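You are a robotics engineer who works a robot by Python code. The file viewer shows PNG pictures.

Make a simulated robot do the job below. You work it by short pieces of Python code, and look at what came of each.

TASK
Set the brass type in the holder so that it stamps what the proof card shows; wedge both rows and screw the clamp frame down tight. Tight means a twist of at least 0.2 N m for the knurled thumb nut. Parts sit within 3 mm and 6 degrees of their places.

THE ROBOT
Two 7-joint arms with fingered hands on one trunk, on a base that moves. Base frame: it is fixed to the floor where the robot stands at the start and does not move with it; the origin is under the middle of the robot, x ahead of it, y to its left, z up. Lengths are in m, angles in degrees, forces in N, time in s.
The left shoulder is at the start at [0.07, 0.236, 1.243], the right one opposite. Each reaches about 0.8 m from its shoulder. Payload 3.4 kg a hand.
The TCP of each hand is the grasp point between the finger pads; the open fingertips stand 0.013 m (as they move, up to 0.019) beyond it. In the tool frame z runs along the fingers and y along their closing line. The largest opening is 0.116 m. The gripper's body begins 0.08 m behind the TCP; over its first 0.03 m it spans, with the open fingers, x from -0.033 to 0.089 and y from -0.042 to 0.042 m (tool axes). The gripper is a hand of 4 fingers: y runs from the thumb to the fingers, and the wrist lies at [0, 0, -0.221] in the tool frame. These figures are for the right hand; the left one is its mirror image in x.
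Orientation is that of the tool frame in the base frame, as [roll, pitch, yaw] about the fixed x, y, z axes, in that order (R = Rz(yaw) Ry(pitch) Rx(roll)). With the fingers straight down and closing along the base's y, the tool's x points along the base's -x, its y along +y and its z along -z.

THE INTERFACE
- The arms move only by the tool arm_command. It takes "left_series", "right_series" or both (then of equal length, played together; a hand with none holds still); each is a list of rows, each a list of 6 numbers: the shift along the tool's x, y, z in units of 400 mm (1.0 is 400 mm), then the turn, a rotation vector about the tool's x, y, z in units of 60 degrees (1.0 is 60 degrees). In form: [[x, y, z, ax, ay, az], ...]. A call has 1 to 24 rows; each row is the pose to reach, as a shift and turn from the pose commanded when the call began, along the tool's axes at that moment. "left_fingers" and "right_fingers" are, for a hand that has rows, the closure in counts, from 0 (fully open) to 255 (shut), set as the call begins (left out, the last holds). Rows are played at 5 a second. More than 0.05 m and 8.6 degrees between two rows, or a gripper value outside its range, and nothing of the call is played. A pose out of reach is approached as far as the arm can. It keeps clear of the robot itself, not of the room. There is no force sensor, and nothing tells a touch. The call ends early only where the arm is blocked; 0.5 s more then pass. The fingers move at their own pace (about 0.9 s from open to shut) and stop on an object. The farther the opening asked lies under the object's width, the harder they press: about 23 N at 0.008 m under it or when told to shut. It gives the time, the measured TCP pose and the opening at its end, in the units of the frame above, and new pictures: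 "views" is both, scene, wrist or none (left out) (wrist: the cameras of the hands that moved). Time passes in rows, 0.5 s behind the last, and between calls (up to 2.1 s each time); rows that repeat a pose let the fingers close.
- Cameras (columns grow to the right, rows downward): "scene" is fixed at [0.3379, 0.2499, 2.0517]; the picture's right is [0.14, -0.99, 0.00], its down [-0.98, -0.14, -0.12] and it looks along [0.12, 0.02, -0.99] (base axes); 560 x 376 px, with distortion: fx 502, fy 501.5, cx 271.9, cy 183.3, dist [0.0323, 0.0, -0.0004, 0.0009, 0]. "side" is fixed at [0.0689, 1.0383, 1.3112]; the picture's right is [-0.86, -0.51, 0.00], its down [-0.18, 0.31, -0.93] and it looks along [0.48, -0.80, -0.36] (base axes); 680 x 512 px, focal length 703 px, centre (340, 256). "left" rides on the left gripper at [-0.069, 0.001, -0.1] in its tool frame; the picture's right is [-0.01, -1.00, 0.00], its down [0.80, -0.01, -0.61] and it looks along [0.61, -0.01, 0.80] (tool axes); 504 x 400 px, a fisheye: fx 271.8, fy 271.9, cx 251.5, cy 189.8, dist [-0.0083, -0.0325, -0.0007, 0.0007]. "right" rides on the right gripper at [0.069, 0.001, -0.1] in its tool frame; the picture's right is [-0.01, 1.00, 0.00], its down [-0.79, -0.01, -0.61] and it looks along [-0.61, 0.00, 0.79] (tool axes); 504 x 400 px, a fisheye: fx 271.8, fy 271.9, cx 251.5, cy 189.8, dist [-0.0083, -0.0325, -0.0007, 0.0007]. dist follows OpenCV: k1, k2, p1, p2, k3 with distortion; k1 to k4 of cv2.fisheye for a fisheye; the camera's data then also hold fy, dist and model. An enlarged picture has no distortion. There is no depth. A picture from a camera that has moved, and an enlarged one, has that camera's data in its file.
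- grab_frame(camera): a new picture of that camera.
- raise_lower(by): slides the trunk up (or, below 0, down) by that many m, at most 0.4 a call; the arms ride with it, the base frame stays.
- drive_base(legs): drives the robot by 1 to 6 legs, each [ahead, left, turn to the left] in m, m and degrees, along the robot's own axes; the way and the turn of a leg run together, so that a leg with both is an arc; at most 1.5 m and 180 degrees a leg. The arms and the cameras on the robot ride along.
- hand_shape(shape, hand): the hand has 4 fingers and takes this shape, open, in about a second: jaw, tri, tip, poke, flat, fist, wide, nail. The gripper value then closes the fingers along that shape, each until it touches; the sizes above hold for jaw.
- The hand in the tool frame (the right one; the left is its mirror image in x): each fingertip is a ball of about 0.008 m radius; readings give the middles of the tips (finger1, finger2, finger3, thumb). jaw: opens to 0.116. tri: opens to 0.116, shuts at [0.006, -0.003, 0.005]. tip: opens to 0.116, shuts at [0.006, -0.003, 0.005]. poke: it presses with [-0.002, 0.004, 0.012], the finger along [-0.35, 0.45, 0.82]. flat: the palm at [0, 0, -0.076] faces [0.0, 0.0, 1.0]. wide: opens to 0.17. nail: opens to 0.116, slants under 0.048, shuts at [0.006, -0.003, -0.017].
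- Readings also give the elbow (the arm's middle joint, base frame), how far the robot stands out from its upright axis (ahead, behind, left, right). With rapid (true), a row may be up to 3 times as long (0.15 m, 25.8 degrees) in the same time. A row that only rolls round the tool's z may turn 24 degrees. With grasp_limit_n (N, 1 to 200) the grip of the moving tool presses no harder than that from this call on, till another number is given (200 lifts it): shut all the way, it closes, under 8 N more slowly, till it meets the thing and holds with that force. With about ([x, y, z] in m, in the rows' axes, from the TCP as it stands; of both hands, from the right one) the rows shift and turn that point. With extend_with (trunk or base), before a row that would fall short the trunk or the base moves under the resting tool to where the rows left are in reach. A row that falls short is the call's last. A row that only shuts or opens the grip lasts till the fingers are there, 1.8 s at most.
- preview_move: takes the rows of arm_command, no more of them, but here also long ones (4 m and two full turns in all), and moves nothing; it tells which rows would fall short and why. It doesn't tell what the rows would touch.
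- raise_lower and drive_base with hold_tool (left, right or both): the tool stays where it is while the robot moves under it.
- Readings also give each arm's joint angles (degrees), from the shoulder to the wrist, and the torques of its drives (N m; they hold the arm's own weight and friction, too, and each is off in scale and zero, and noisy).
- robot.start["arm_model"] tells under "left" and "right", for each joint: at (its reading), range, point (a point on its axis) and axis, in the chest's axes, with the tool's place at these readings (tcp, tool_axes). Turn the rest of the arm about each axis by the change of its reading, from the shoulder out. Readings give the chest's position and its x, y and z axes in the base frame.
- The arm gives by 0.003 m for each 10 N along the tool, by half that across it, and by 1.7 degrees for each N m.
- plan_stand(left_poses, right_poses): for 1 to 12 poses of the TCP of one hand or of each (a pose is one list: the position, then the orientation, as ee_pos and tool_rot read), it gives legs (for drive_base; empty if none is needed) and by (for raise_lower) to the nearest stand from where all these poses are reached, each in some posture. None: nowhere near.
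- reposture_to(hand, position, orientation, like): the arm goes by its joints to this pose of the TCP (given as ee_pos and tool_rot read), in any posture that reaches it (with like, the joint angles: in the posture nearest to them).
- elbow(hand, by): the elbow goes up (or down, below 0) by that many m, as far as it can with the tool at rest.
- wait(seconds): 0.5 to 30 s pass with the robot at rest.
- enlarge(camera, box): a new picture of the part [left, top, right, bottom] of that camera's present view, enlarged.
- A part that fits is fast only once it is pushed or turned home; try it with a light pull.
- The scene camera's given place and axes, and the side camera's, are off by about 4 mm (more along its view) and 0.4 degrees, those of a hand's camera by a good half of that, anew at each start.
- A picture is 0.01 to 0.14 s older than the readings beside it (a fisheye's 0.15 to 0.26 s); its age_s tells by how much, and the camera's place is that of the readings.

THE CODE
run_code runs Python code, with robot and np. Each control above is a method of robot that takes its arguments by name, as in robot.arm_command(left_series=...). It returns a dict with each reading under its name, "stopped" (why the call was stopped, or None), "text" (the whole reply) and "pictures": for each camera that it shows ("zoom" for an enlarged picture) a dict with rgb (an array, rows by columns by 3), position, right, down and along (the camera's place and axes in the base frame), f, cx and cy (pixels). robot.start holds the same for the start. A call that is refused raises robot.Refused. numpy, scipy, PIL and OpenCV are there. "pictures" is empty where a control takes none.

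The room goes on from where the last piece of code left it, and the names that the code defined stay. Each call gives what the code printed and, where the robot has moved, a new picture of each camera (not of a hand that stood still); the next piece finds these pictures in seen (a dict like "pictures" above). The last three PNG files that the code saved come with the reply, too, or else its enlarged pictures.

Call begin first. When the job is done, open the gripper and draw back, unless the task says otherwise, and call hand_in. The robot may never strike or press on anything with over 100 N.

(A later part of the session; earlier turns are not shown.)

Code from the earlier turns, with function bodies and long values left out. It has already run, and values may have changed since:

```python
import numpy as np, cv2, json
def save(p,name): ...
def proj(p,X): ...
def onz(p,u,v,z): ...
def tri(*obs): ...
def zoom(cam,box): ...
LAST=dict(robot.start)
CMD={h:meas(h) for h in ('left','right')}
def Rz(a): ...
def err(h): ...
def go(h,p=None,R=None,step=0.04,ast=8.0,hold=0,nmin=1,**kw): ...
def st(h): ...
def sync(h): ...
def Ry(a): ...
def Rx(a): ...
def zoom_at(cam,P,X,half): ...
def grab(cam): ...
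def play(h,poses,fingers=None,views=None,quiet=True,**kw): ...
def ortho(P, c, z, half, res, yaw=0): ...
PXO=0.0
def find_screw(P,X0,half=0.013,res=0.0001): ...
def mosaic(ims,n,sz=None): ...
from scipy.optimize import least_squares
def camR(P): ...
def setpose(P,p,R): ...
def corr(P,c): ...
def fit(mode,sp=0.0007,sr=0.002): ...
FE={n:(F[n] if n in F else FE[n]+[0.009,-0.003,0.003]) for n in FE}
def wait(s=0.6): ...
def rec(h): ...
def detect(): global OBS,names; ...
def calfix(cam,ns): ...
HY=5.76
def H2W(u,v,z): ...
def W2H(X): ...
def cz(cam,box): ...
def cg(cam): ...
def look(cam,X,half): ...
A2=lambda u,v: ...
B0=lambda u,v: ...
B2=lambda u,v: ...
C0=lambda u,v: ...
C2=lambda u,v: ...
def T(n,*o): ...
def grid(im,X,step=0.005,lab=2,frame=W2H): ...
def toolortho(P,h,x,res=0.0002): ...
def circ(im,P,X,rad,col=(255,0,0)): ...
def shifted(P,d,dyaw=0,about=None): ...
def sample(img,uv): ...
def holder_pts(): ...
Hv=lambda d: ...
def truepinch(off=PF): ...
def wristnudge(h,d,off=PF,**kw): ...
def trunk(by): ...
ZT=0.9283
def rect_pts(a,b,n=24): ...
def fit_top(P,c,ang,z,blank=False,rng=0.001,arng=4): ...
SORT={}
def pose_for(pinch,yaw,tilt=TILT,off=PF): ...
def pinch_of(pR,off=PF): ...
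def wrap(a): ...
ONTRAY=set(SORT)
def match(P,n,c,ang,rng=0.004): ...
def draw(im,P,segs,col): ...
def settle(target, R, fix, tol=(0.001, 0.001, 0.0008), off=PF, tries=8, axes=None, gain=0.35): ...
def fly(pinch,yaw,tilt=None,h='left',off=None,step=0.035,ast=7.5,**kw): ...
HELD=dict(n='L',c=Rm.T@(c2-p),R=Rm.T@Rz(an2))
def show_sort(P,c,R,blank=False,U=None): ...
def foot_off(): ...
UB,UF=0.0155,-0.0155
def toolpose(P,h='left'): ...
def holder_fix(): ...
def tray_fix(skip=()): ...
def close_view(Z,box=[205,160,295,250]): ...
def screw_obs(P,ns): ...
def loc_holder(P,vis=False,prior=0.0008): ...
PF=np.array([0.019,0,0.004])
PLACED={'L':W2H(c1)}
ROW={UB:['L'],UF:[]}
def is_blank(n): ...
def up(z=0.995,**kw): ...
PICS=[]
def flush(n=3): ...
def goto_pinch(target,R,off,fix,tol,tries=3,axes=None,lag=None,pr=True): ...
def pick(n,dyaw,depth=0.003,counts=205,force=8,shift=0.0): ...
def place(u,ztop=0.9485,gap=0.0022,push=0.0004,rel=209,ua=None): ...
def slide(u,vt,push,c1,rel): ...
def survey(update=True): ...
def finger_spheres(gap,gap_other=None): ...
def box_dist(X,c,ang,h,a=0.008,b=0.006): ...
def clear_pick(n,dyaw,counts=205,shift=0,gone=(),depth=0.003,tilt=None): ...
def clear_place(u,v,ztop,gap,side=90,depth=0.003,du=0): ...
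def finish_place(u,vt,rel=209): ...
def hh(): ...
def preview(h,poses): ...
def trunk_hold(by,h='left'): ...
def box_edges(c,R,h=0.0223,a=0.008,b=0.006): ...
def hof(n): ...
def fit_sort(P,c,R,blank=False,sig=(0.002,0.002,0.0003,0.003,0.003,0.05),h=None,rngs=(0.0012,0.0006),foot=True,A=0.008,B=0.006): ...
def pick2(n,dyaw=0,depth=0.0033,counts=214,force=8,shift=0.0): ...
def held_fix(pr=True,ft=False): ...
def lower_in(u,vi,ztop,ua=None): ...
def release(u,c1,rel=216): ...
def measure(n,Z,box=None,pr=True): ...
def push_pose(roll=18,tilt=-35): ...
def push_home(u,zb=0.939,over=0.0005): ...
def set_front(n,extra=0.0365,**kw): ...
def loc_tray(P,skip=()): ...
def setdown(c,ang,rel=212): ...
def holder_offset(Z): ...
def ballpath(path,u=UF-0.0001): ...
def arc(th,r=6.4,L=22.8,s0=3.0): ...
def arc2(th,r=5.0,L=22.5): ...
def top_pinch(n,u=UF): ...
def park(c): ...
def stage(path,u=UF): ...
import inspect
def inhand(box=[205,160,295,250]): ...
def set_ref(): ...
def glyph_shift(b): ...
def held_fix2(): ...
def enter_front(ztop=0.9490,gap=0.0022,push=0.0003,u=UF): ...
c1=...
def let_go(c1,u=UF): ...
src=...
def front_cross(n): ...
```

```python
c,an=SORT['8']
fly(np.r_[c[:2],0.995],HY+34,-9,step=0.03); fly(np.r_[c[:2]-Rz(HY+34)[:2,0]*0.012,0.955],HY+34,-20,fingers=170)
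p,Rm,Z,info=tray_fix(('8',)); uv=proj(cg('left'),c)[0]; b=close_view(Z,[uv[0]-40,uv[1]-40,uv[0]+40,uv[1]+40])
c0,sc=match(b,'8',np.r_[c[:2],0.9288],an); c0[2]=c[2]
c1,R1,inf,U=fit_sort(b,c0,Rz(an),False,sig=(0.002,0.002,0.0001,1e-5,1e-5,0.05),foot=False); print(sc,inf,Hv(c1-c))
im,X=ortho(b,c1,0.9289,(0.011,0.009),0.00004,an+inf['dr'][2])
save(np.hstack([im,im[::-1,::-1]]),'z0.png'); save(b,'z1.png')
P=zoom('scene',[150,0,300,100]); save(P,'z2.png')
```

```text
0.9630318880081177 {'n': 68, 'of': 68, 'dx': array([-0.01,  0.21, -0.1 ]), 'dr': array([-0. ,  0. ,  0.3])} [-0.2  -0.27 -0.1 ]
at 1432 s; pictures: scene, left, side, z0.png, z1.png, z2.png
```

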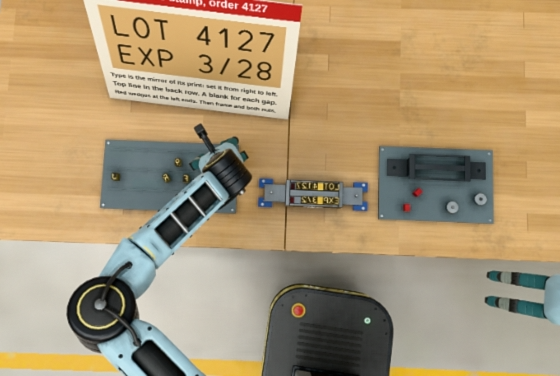

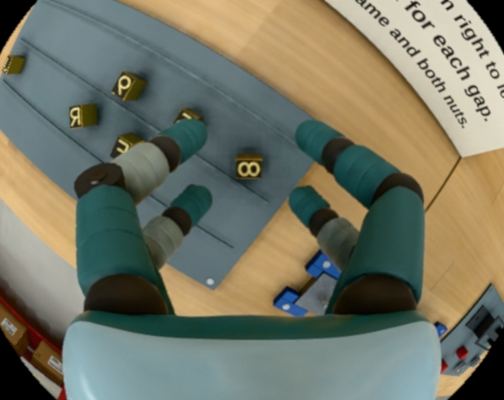

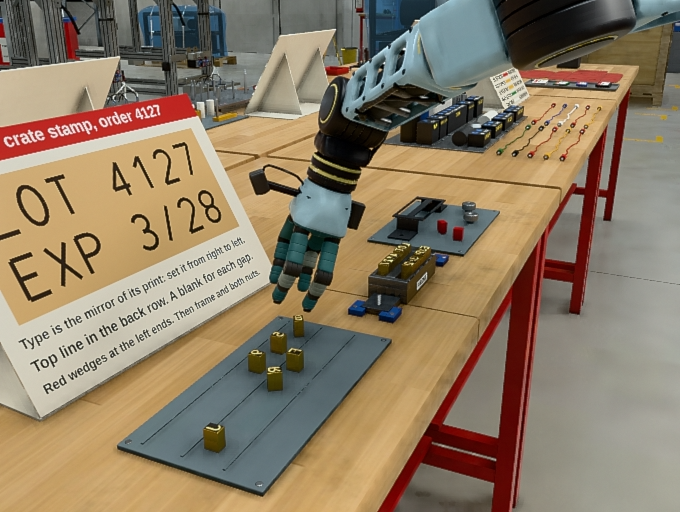

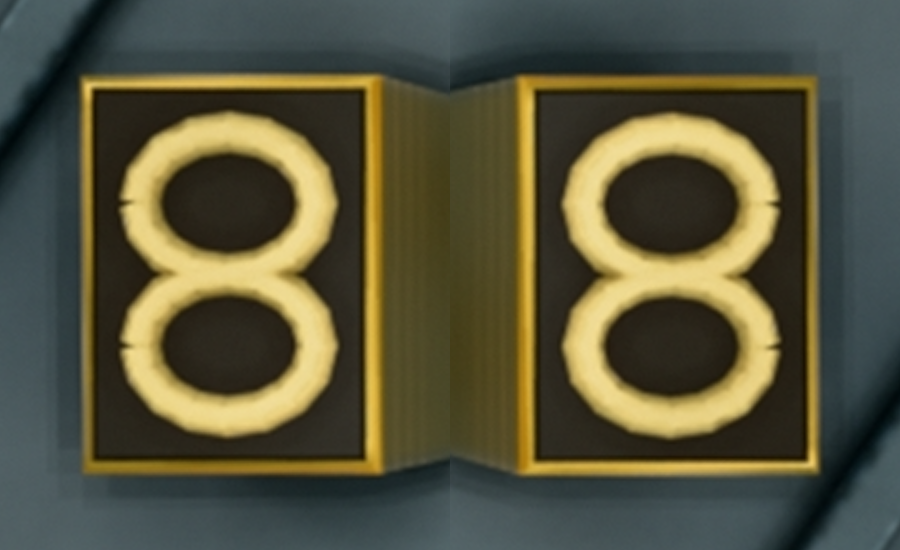

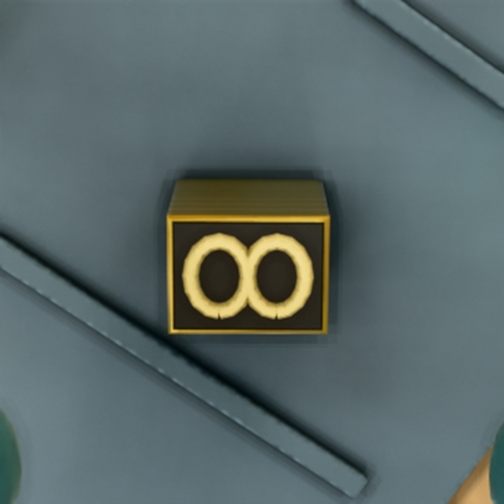

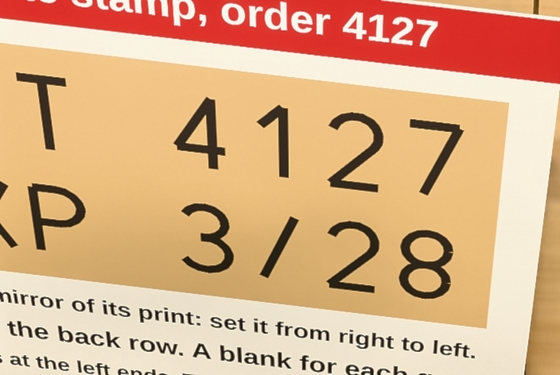

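```python
TILT=-28
try:
    up()
    pick2('8',dyaw=0); setdown(H2W(0.020,0.205,0),HY)
    pick2('5',dyaw=0); setdown(H2W(-0.024,0.251,0),HY)
    fly(H2W(-0.05,0.12,1.03),HY+60,-28)
    save(survey(),'z1.png')
finally: flush(3)
```

```text
pick 8 yaw 129.7 [(6.2, '5'), (35.5, 'F')]
   seen [ 0.14 -0.48 -0.01] dang 0.5 ncc 0.97 68 2 lag [1.57 0.72 4.64]
   err [-0.2  0.1  0.1] tries 2 {'n': 3, 'res': 0.13}
   gripped n 56 [0.14 0.03 0.05] [-0.3 -0.  -0. ] ncc 0.97 tips mid -0.5 c [17.5 -0.4  1. ]
   lifted n 51 [0.01 0.   0.07] [0.9 0.  0. ]
   err [0.1 0.7 0.8] tries 2 {'n': 3, 'res': 0.86}
   err [0.4 0.1 0.3] tries 1 {'n': 3, 'res': 0.79}
pick 5 yaw 5.8 [(11.3, '9'), (14.7, 'F')]
   seen [ 0.36  0.8  -0.07] dang 0.1 ncc 0.96 68 2 lag [-0.45  3.67  4.77]
   err [ 1.1 -0.5 -0.4] tries 2 {'n': 3, 'res': 0.21}
   gripped n 47 [-0.11  0.16 -0.03] [-1.  0. -0.] ncc 0.95 tips mid 0.6 c [18.9  0.7 -0. ]
   lifted n 75 [-0.    0.02 -0.11] [-0.2  0.  -0.1]
Traceback (most recent call last):
  File "code101", line 5, in <module>
    pick2('5',dyaw=0); setdown(H2W(-0.024,0.251,0),HY)
                       ~~~~~~~^^^^^^^^^^^^^^^^^^^^^^^^
  File "code61", line 6, in setdown
    p,Rm,Z,ea=goto_pinch(np.r_[c[:2],0.912],R,off,tray_fix,(0.003,0.003,0.003))
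              ~~~~~~~~~~^^^^^^^^^^^^^^^^^^^^^^^^^^^^^^^^^^^^^^^^^^^^^^^^^^^^^^^
  File "code32", line 10, in goto_pinch
    if np.linalg.norm(e)>0.005: raise RuntimeError('large error')
                                ^^^^^^^^^^^^^^^^^^^^^^^^^^^^^^^^^
RuntimeError: large error
at 1474 s; pictures: scene, left, side, z0.png
```

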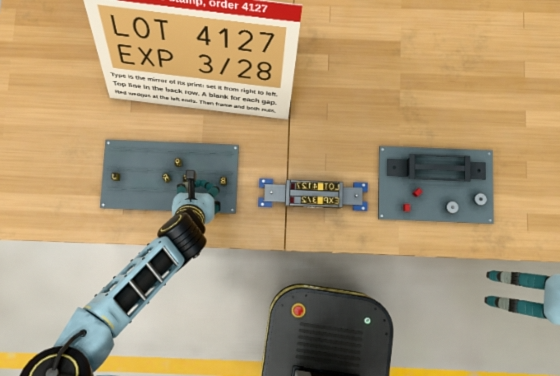

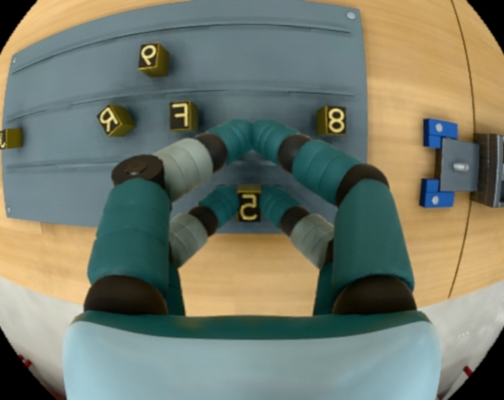

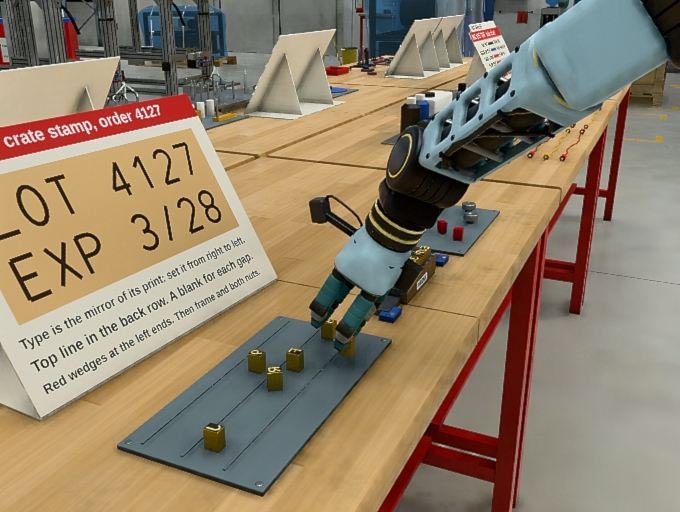

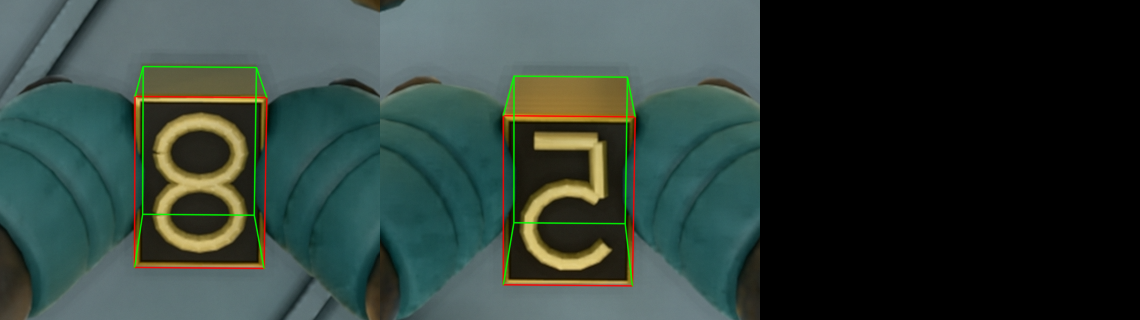

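```python
from scipy.spatial.transform import Rotation as Rot_
def rebase(fix):
    p,Rm,Z,info=fix(); print('rebase',Hv(p-CMD['left'][0]),np.degrees(Rot_.from_matrix(Rm@CMD['left'][1].T).as_rotvec()).round(2),info)
    CMD['left']=(p.copy(),CMD['left'][1]); return p,Rm,Z
st('left'); p,Rm,Z=rebase(tray_fix); off=foot_off(); R=CMD['left'][1]; print((W2H(p+Rm@off)*1000).round(1))
c=H2W(-0.024,0.251,0)
p,Rm,Z,ea=goto_pinch(np.r_[c[:2],0.911],R,off,tray_fix,(0.003,0.003,0.003))
p,Rm,Z,ea=goto_pinch(np.r_[c[:2],0.9056],R,off,tray_fix,(0.003,0.003,0.0008),lag=p-CMD['left'][0],tries=2)
top=p+Rm@HELD['c']; top[2]=ZT
go('left',fingers=255,grasp_limit_n=2,hold=1); go('left',fingers=212); wait(0.5); go('left',CMD['left'][0]+[0,0,0.025],step=0.008)
SORT['5']=[top,HY]; ONTRAY.add('5'); up()
fly(H2W(-0.05,0.12,1.03),HY+20,-28)
save(survey(),'z1.png')
```

```text
left t 1473.5 pos [0.4414 0.4184 0.9489] yaw 5.9 err [0.2 1.2 5.4] [ 0.2 -0.1  0.1] gap 0.0036 J [73.4, 87.1, -110.2, 112.2, -134.6, 36.6, -34.3]
rebase [-0.05  1.57  5.5 ] [ 0.09 -0.16 -0.11] {'n': 5, 'res': 0.55}
[-24.  252.6 917.5]
   err [ 0.1  0.5 -0.2] tries 1 {'n': 3, 'res': 0.55}
   err [1.4 0.5 0.1] tries 1 {'n': 3, 'res': 0.77}
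moved/unseen: [('5', array([1. , 0.6]), 0, 0.99), ('8', array([1. , 0.6]), 0, 0.98)]
at 1483 s; pictures: scene, left, side, z1.png
```

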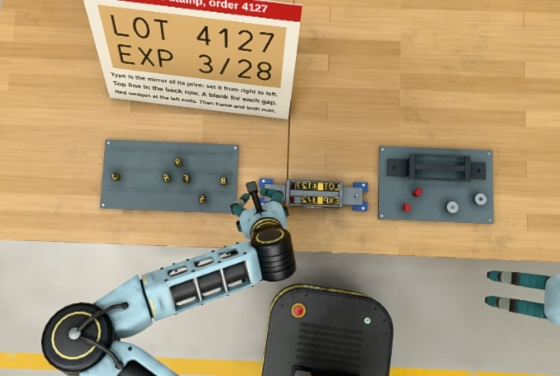

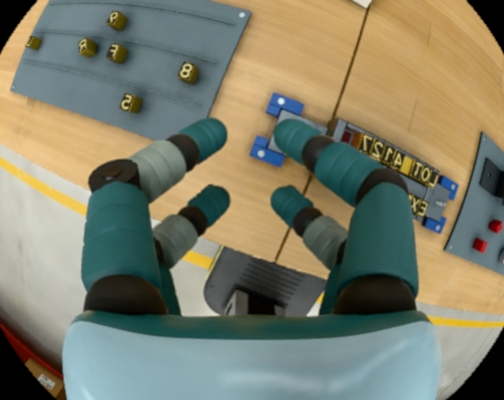

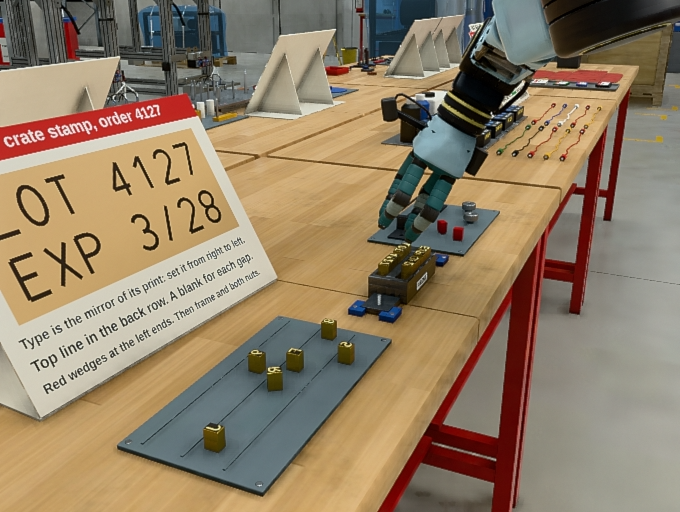

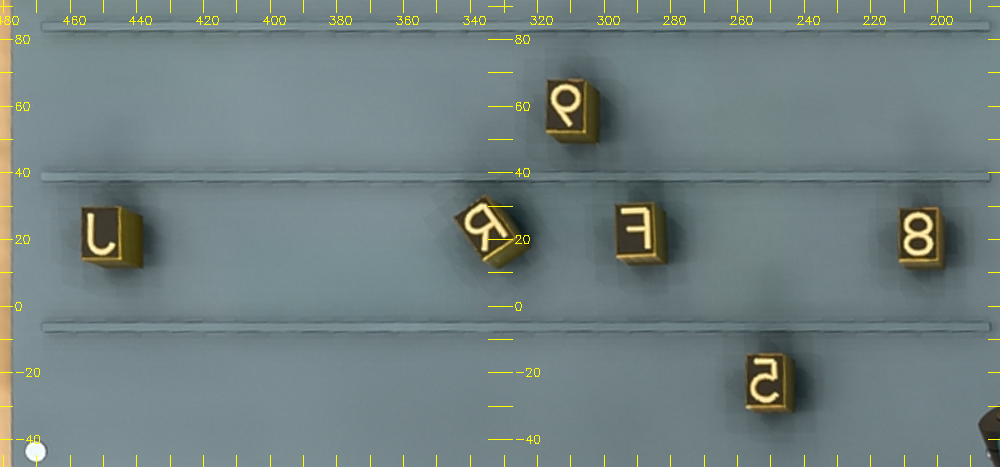

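```python
TILT=-9
try: front_cross('8')
finally: flush(3)
```

```text
pick 8 yaw 95.8 [(7.9, '5'), (35.2, 'F')]
   seen [ 0.05  0.17 -0.07] dang 0.1 ncc 0.96 54 2 lag [ 1.71  0.96 -1.95]
   err [ 0.  -0.6  0.3] tries 2 {'n': 3, 'res': 0.08}
   gripped n 18 [-0.02  0.02  0.  ] [0.2 0.1 0.8] ncc 0.92 tips mid -0.7 c [18.6 -0.   1.8]
   lifted n 61 [ 0.06 -0.36 -0.59] [-1.1  0.8 -0.5]
[ 0.0001 -0.0001 -0.0017]
place 8 yaw 89.7 v 35.1 in at 37.3
   foot [-14.1  34.8 953.2] top [-13.7  35.2 975.7] rpy [-1.   0.9  0.4] slip [0.1 0. ] 0.99 lag [ 1.57 -1.75 -1.88] 68.0 213.0
   err [ 0.3 -0.5  0.4] tries 1 {'n': 68.0, 'nend': 213.0}
   err [0.2 0.1 0.1] tries 7 {'n': 51.0, 'nend': 200.0}
   foot [-16.   37.3 930.8] top [-15.6  37.6 953.3] rpy [-0.9  0.9  0.4] slip [0.1 0. ] 0.99 lag [ 1.58 -1.54 -1.91] 45.0 200.0
   foot [-16.4  37.9 927.3] top [-16.1  38.3 949.8] rpy [-1.   0.8  0.4] slip [0.2 0. ] 0.99 lag [ 1.11 -0.91 -1.11] 42.0 200.0
   foot [-15.9  34.1 927.1] top [-15.6  34.5 949.6] rpy [-0.9  0.8 -0.1] slip [ 0.1 -0.1] 0.99 lag [ 1.76 -0.94 -1.26] 53.0 208.0
   foot [-15.7  34.1 923.5] top [-15.4  34.5 946. ] rpy [-1.1  0.8 -0.1] slip [ 0.1 -0.2] 1.0 lag [ 2.01 -0.88 -0.41] 49.0 205.0
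   foot [-15.5  34.  923.2] top [-15.2  34.4 945.7] rpy [-1.   0.7  0. ] slip [-0.1 -0.2] 1.0 lag [ 2.11 -0.99  0.16] 47.0 204.0
   foot [-16.7  33.6 922.6] top [-16.4  34.  945.1] rpy [-1.1  0.8 -0. ] slip [-0.2 -0.8] 0.95 lag [ 1.49 -1.38 -0.38] 51.0 204.0
[[0.0185, 0.0173, 0.0049], [0.0191, -0.0142, 0.0034]]
   foot [-17.6  33.6 924.9] top [-17.3  33.9 947.4] rpy [-0.9  0.8 -0.2] slip [ 1.2 -2.3] 0.98 lag [ 0.15 -1.5  -1.06] 52.0 207.0
    8 [-15.24  34.9  944.82] yaw 0.3 n 60 ncc 0.97
(2, {'backL': -0.3, 'backR': -0.15, 'frontL': 0.05, 'frontR': 0.1, 'left': 0.98})
at 1523 s; pictures: scene, left, side, z0.png
```

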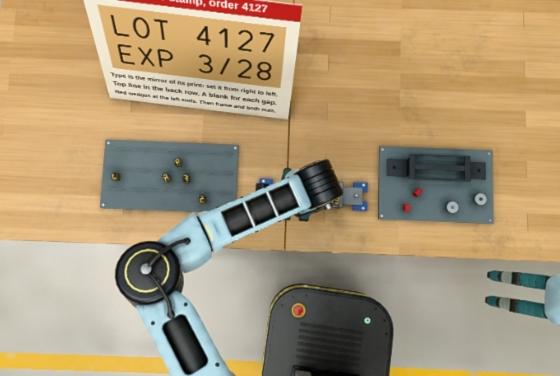

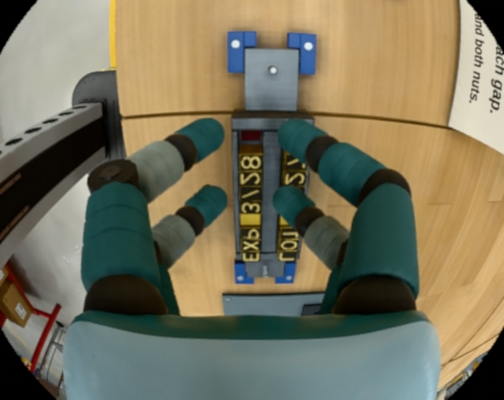

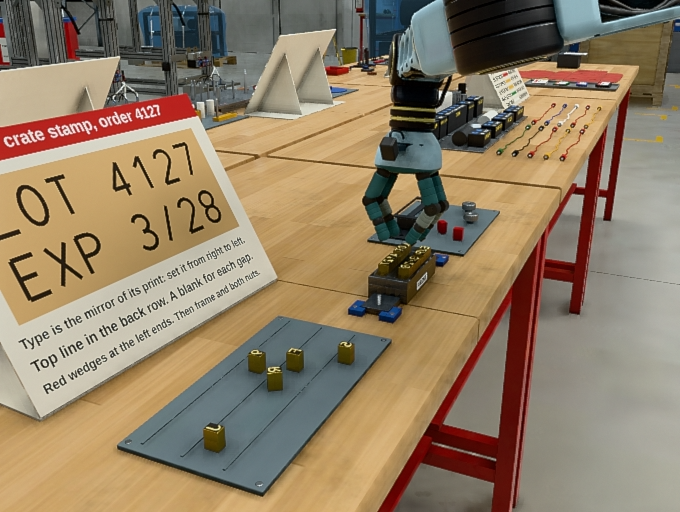

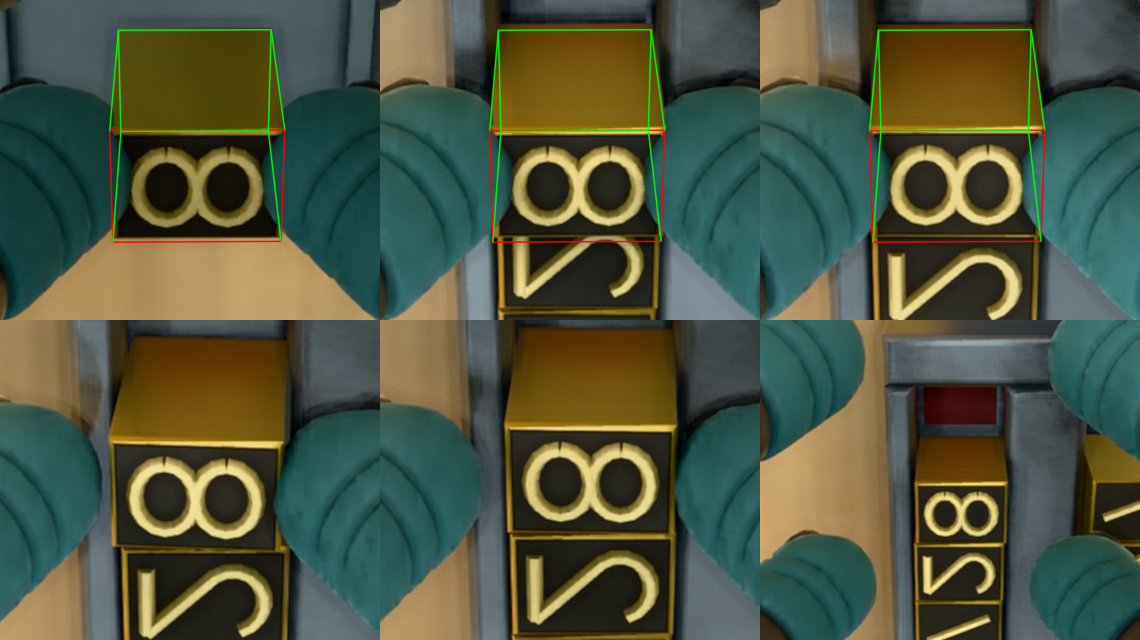

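```python
print(FE)
V={}
def view(name,pinch,yaw,tilt,**kw):
    fly(pinch,yaw,tilt,**kw); wait(0.6); V[name]=cg('left'); return V[name]
up(1.0); go('left',fingers=0)
view('a',H2W(-0.02,-0.05,1.02),HY,-37); Za=cz('left',[100,20,400,320])
save(V['a'],'z0.png'); save(Za,'z1.png')
view('b',[0.47,-0.06,1.0],0,-37); Zb=cz('left',[100,20,400,320]); save(Zb,'z2.png'); st('left')
```

```text
{'yBL': array([0.5276, 0.6547, 0.9064]), 'yBR': array([0.5572, 0.362 , 0.9064]), 'yFL': array([0.3842, 0.6403, 0.9063]), 'yFR': array([0.4137, 0.3476, 0.9063]), 'hBL': array([0.4891, 0.2865, 0.9093]), 'hFL': array([0.4358, 0.2811, 0.9093]), 'hBR': array([0.5121, 0.0585, 0.91  ]), 'hFR': array([0.4589, 0.053 , 0.9099]), 'tBL': array([0.6012, 0.0238, 0.9068]), 'tFL': array([0.4479, 0.0083, 0.9068]), 'tBR': array([ 0.6259, -0.2185,  0.9095]), 'tFR': array([ 0.4729, -0.2343,  0.9095])}
left t 1531.0 pos [ 0.4872 -0.0622  1.0156] yaw -0.1 err [ 4.4 -2.2  1. ] [ 0.1 -0.2 -0.1] gap 0.1153 J [79.5, 4.3, -107.0, 94.3, -140.4, 78.9, 12.9]
at 1531 s; pictures: scene, left, side, z0.png, z1.png, z2.png
```

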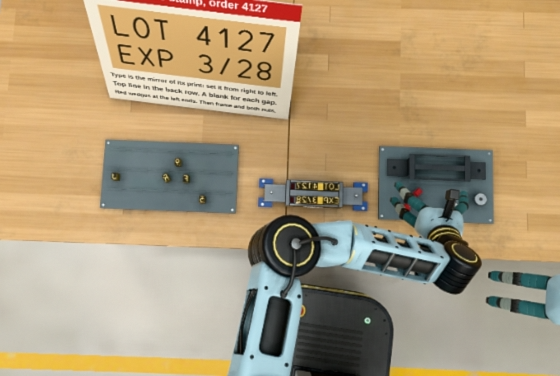

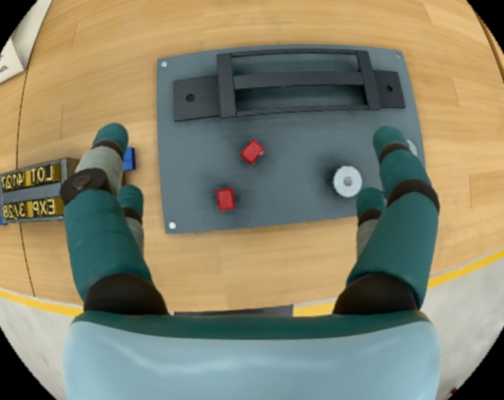

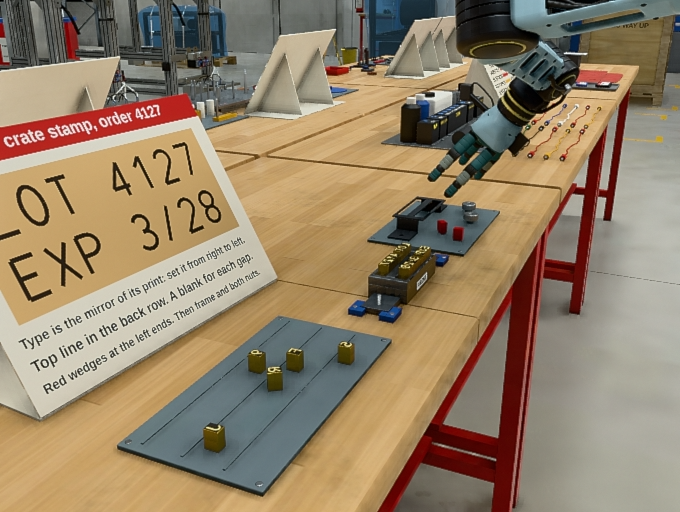

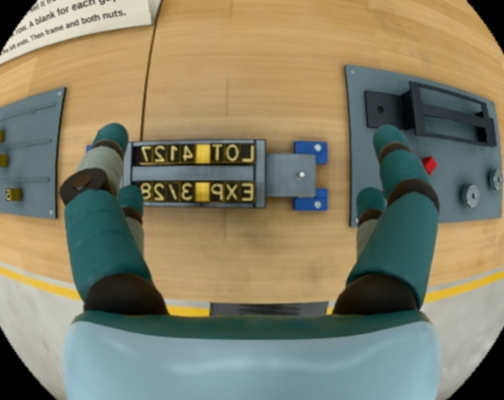

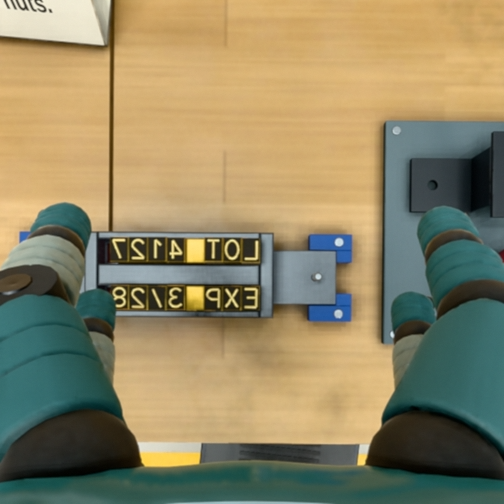

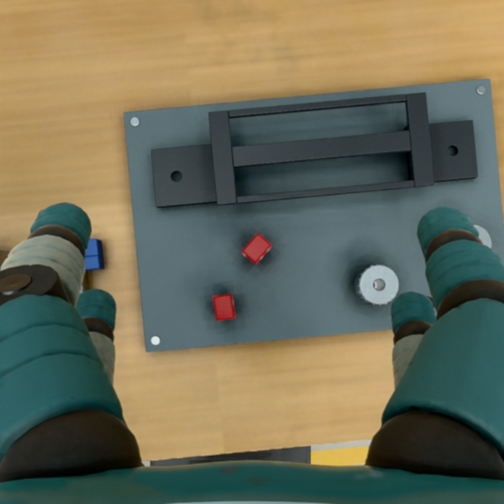

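```python
sync('right'); go('right',[0.30,-0.36,1.25]); st('right')
W1=np.array([0.472,-0.036,0.928]); W2=np.array([0.510,-0.057,0.928])
VW={}
def wview(name,pinch,yaw,tilt):
    fly(pinch,yaw,tilt); wait(0.6); P=cg('left'); VW[name]=dict(full=cz('left',[100,20,400,320]))
    for k,X in (('w1',W1),('w2',W2)):
        uv=proj(P,X-[0,0,0.01])[0]; VW[name][k]=cz('left',[uv[0]-40,uv[1]-40,uv[0]+40,uv[1]+40]); PICS.append(VW[name][k]['rgb'])
wview('top',[0.485,-0.045,0.96],0,-33)
wview('obl',[0.52,-0.045,0.96],0,0)
wview('obl2',[0.485,-0.02,0.96],60,0); st('left')
save(mosaic(PICS[0::2]+PICS[1::2],3),'z0.png'); PICS.clear()
```

```text
right t 1533.5 pos [ 0.3037 -0.3559  1.2518] yaw -0.1 err [3.7 4.1 1.8] [0. 0. 0.] gap 0.1157 J [113.2, 94.9, -82.9, 131.3, 109.5, -113.7, -49.7]
left t 1539.9 pos [ 0.4964 -0.0065  0.9634] yaw 60.2 err [ 1.9 -3.  -0.6] [ 0.3 -0.1  0.2] gap 0.1153 J [73.2, 7.5, -94.9, 68.0, -103.5, 77.5, 32.8]
at 1540 s; pictures: scene, right, left, side, z0.png
```

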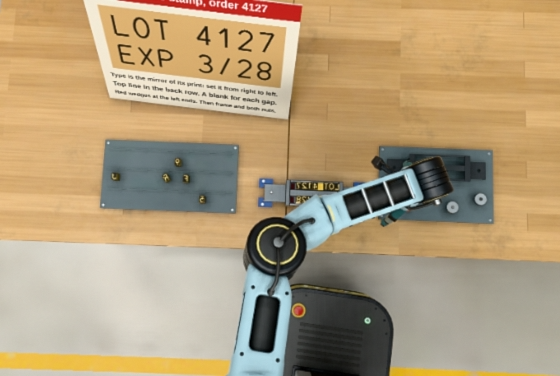

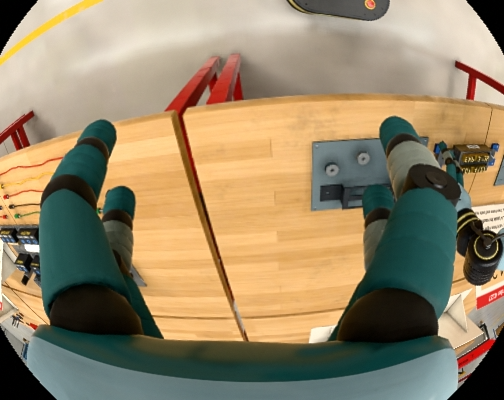

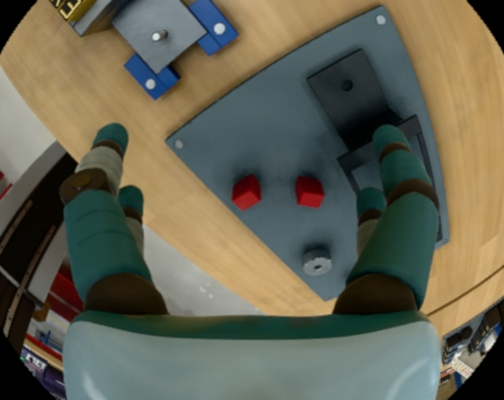

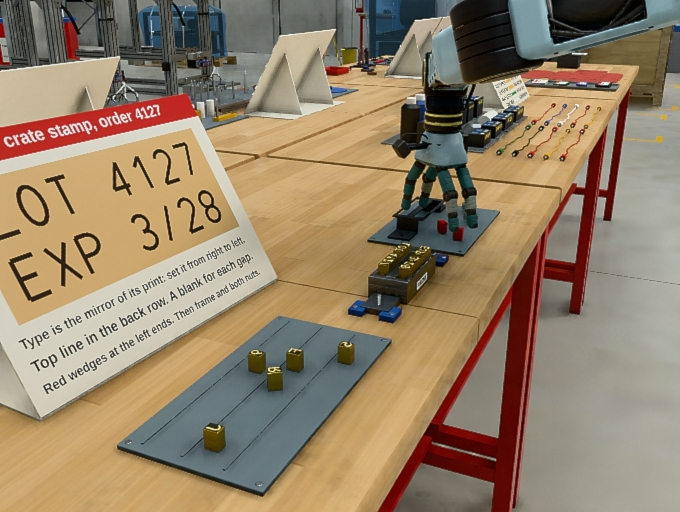

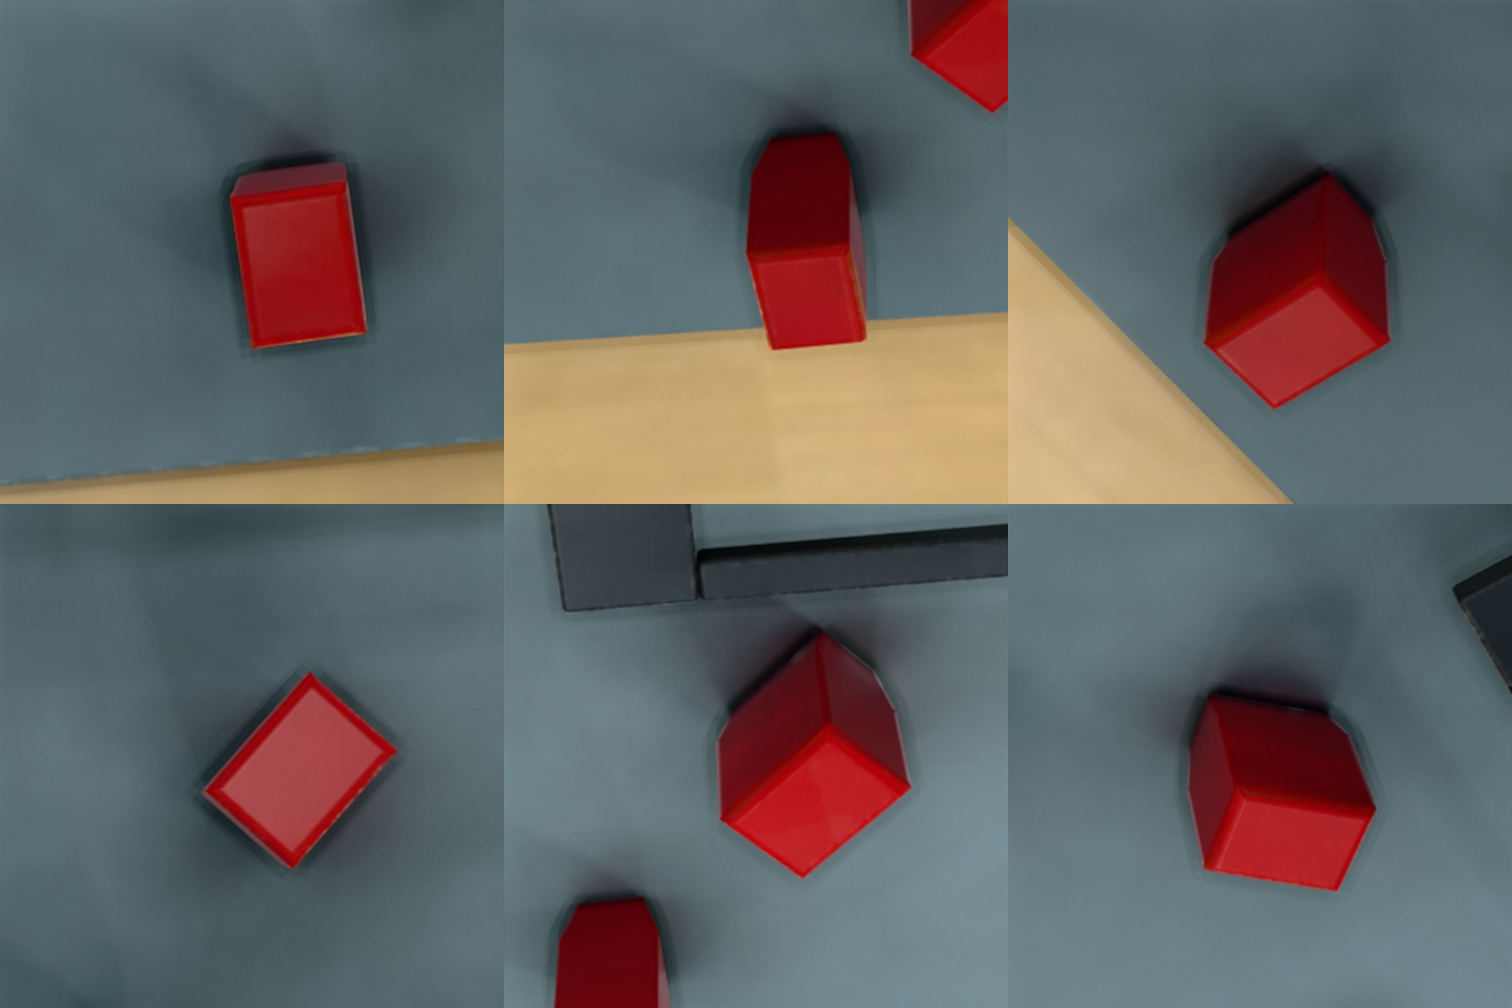

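```python
ALL={'a':Za,'b':Zb,**{k:v['full'] for k,v in VW.items()}}
for k,P in ALL.items():
    for n in ['hBR','hFR','tBL','tFL','tBR','tFR']:
        X0=FE[n].copy(); 
        if n[0]=='t': X0[2]=0.9064
        uv=proj(P,X0)[0]
        if 10<uv[0]<494 and 10<uv[1]<494:
            u2,sc,rad,vis,X=find_screw(P,X0,half=0.009); print(k,n,round(sc),Hv(X-X0))
o={'top':[(231,197),(347,182),(367,332),(253,348)],'obl':[(243,252),(344,244),(362,340),(269,350)],'obl2':[(313,275),(382,340),(267,408),(197,343)]}
C=[]
for i in range(4):
    X,r=tri(*[(VW[k]['w1'],*o[k][i]) for k in o]); C.append(X); print((X*1000).round(1),np.round(np.array(r)*1000,2))
C=np.array(C); print([round(np.linalg.norm(C[i]-C[(i+1)%4])*1000,2) for i in range(4)])
for uv in [(267,139),(331,131)]: print((onz(VW['obl']['w1'],*uv,0.9058)*1000).round(1))
```

```text
a hBR 77 [-0.19 -1.34  0.  ]
a hFR 71 [-0.48 -1.31  0.  ]
a tBL 38 [ 0.22 -1.28  0.  ]
a tFL 26 [-1.22  1.38  0.  ]
b hBR 12 [-2.29  4.7   0.  ]
b hFR 6 [-5.23 -2.54  0.  ]
b tBL 49 [-0.17 -0.23  0.  ]
b tFL 74 [0.25 0.02 0.  ]
b tBR 27 [-1.13  0.26  0.  ]
top hBR 15 [ 4.92 -0.55  0.  ]
top hFR 3 [-4.43  5.42  0.  ]
top tBL 70 [-0.49  0.6   0.  ]
top tFL 92 [-0.47  0.8   0.  ]
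obl hBR 5 [-5.3  -3.23  0.  ]
obl hFR 9 [2.14 4.76 0.  ]
obl tBL 108 [1.17 0.13 0.  ]
obl tFL 35 [ 0.81 -0.43  0.  ]
obl2 hBR 120 [ 0.25 -0.98  0.  ]
obl2 hFR 111 [ 0.67 -0.82  0.  ]
obl2 tBL 82 [-0.02 -0.65  0.  ]
obl2 tFL 62 [ 0.39 -0.59  0.  ]
obl2 tFR 13 [-0.49  0.6   0.  ]
[479.4 -34.6 927. ] [0.93 0.65 0.67]
[481.  -46.3 926.7] [0.8  0.27 0.59]
[465.5 -48.5 926.9] [0.86 0.23 0.66]
[463.7 -37.  927. ] [0.98 0.45 0.63]
[np.float64(11.8), np.float64(15.72), np.float64(11.69), np.float64(15.92)]
[479.6 -36.6 905.8]
[480.9 -44.7 905.8]
at 1540 s; pictures: none, as the robot has not moved
```

```python
for n in ('tBR','tFR'): FE[n][2]=0.9064
for n in ('tBL','tFL'): FE[n][2]=0.9064
FE['tBL'][:2]+=(Rz(HY)@[0.0000,0.0003,0])[:2]; FE['tFL'][:2]+=(Rz(HY)@[0.0002,0.0003,0])[:2]
def loc_screws(P,ns=('hBL','hFL','hBR','hFR','tBL','tFL'),prior=0.0008):
    ob=[]
    for n in ns:
        uv=proj(P,FE[n])[0]
        if 10<uv[0]<P['rgb'].shape[1]-10 and 10<uv[1]<P['rgb'].shape[0]-10 and (FE[n]-P['position'])@P['along']>0.02:
            u2,sc,rad,vis,X=find_screw(P,FE[n],half=0.0075)
            if sc>33 and np.linalg.norm(X-FE[n])<0.003: ob.append((n,X))
    ab=np.array(P['position'])
    def res(x): return np.r_[np.concatenate([(ab+x+(X-ab)*(FE[n][2]-ab[2]-x[2])/(X-ab)[2]-FE[n])[:2]/0.0002 for n,X in ob]) if ob else [],x/prior]
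    s=least_squares(res,np.zeros(3),x_scale=0.001,loss='soft_l1')
    return s.x,dict(n=len(ob),res=round(float(np.abs(s.fun[:-3]).max()*0.2),2) if ob else -1)
def parts_fix():
    wait(0.5); Z=cz('left',[100,10,400,310]); dd,info=loc_screws(Z); Z=shifted(Z,dd); p,R=toolpose(Z); return p,R,Z,info
def wverts(s):
    A,B,H,h1,B0,A0=s
    return np.array([[a*sa,b*sb,z] for a,b,z in ((A,B,0),(A,B,h1-H),(A0,B0,-H)) for sa in(1,-1) for sb in (1,-1)])
def red_contour(P,uv):
    im=P['rgb'].astype(np.float32); r=cv2.GaussianBlur((im[...,0]-0.5*(im[...,1]+im[...,2]))/(im.sum(2)+25),(0,0),0.8)
    m=(r>0.33).astype(np.uint8); n,lab,stt,cen=cv2.connectedComponentsWithStats(m)
    k=min([i for i in range(1,n) if stt[i,4]>300],key=lambda i:np.linalg.norm(cen[i]-uv))
    cs,_=cv2.findContours((lab==k).astype(np.uint8),cv2.RETR_EXTERNAL,cv2.CHAIN_APPROX_NONE); return max(cs,key=len)[::4,0].astype(float)+PXO
from scipy.spatial import ConvexHull
def hull_d(uv,U):
    e=ConvexHull(uv).equations; return (U@e[:,:2].T+e[:,2]).max(1)+0.5
obs=[]
for k,v in VW.items():
    dd,info=loc_screws(v['full']); print(k,(dd*1000).round(2),info)
    for j,w in enumerate(('w1','w2')):
        P=shifted(v[w],dd); obs.append((j,list(VW).index(k),P,red_contour(P,(252,252))))
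def res(x):
    s=x[:6]*1e-3; out=[]
    for j,iv,P,U in obs:
        c=np.r_[x[6+3*j:8+3*j]*1e-3,0.9058+s[2]]+x[12+3*iv:15+3*iv]*1e-3; out.append(hull_d(proj(P,c+wverts(s)@Rz(x[8+3*j]).T),U))
    return np.r_[np.concatenate(out),x[12:]/0.3]
x0=np.r_[8,6,21.5,8,4.1,8,472.4,-41.6,8,510,-60,-40,np.zeros(9)]
s=least_squares(res,x0,loss='soft_l1'); print(s.x.round(2),np.sqrt(np.mean(s.fun**2)))
x=s.x
for j,iv,P,U in obs:
    sh=x[:6]*1e-3; c=np.r_[x[6+3*j:8+3*j]*1e-3,0.9058+sh[2]]+x[12+3*iv:15+3*iv]*1e-3; uv=proj(P,c+wverts(sh)@Rz(x[8+3*j]).T); im=P['rgb'].copy()
    cv2.polylines(im,[uv[ConvexHull(uv).vertices].round().astype(np.int32)],True,(0,255,0)); 
    for q in uv[:4]: cv2.circle(im,tuple(q.round().astype(int)),2,(255,255,0),-1)
    PICS.append(im)
flush(2)
```

```text
top [ 0.65 -0.23 -0.2 ] {'n': 2, 'res': 0.07}
obl [-1.12  0.46 -0.43] {'n': 2, 'res': 0.34}
obl2 [-0.26  0.91  0.32] {'n': 4, 'res': 0.34}
[  7.64   5.73  22.23   7.72   3.09   6.59 472.46 -40.71   8.25 510.22 -61.58 -40.72   0.06  -0.3    0.69  -0.06  -0.26  -0.54   0.22   0.07  -0.2 ] 4.396618263016699
at 1540 s; pictures: z0.png
```

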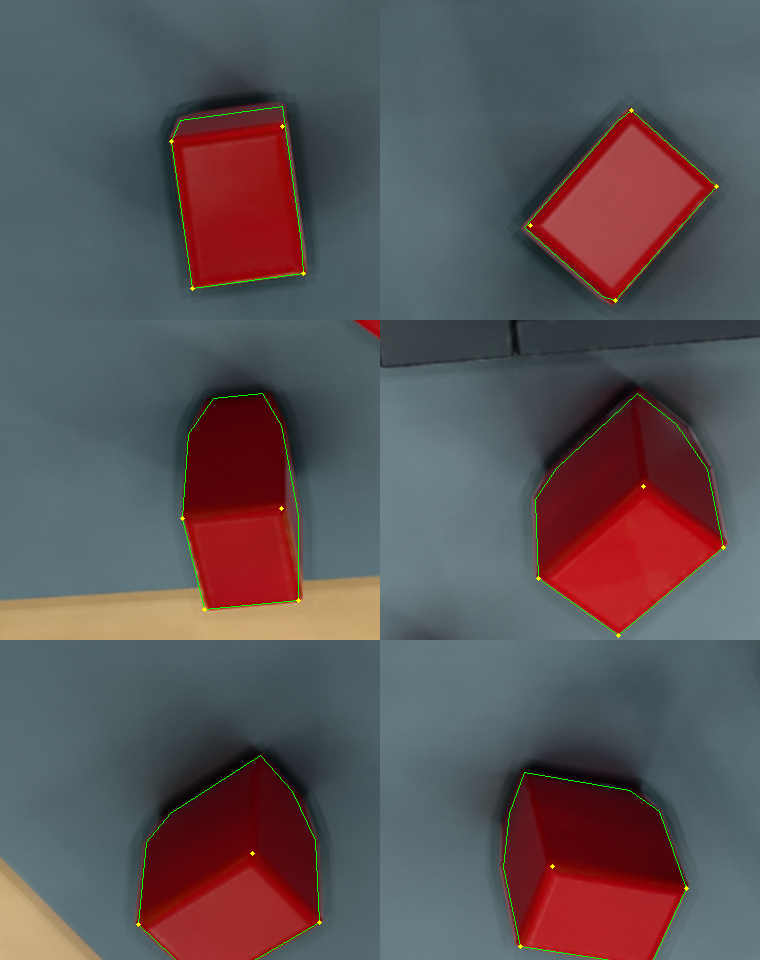

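```python
def red_contour(P,uv,th=0.06):
    im=P['rgb'].astype(np.float32); r=cv2.GaussianBlur((im[...,0]-1.6*im[...,1])/(im.sum(2)+25),(0,0),0.8)
    m=(r>th).astype(np.uint8); m=cv2.morphologyEx(m,cv2.MORPH_CLOSE,np.ones((5,5),np.uint8)); n,lab,stt,cen=cv2.connectedComponentsWithStats(m)
    k=min([i for i in range(1,n) if stt[i,4]>300],key=lambda i:np.linalg.norm(cen[i]-uv))
    cs,_=cv2.findContours((lab==k).astype(np.uint8),cv2.RETR_EXTERNAL,cv2.CHAIN_APPROX_NONE); return max(cs,key=len)[::4,0].astype(float)+PXO
obs=[(j,iv,P,red_contour(P,(252,252),-0.03)) for j,iv,P,U in obs]
s=least_squares(res,x0,loss='soft_l1'); print(s.x.round(2),np.sqrt(np.mean(s.fun**2)))
x=s.x
for j,iv,P,U in obs:
    sh=x[:6]*1e-3; c=np.r_[x[6+3*j:8+3*j]*1e-3,0.9058+sh[2]]+x[12+3*iv:15+3*iv]*1e-3; uv=proj(P,c+wverts(sh)@Rz(x[8+3*j]).T); im=P['rgb'].copy()
    cv2.polylines(im,[uv[ConvexHull(uv).vertices].round().astype(np.int32)],True,(0,255,0)); 
    for q in U: cv2.circle(im,tuple(q.round().astype(int)),0,(255,255,0),-1)
    PICS.append(cv2.resize(im[110:410,110:410],(600,600)))
save(mosaic(PICS[0::2]+PICS[1::2],3),'z0.png'); PICS.clear()
```

```text
[  7.89   5.96  21.9    8.13   4.32   7.27 472.52 -41.05   8.2  510.32 -61.83 -40.61  -0.01  -0.01   0.44   0.01  -0.06  -0.16  -0.01   0.08  -0.28] 1.512760336051089
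at 1540 s; pictures: z0.png
```

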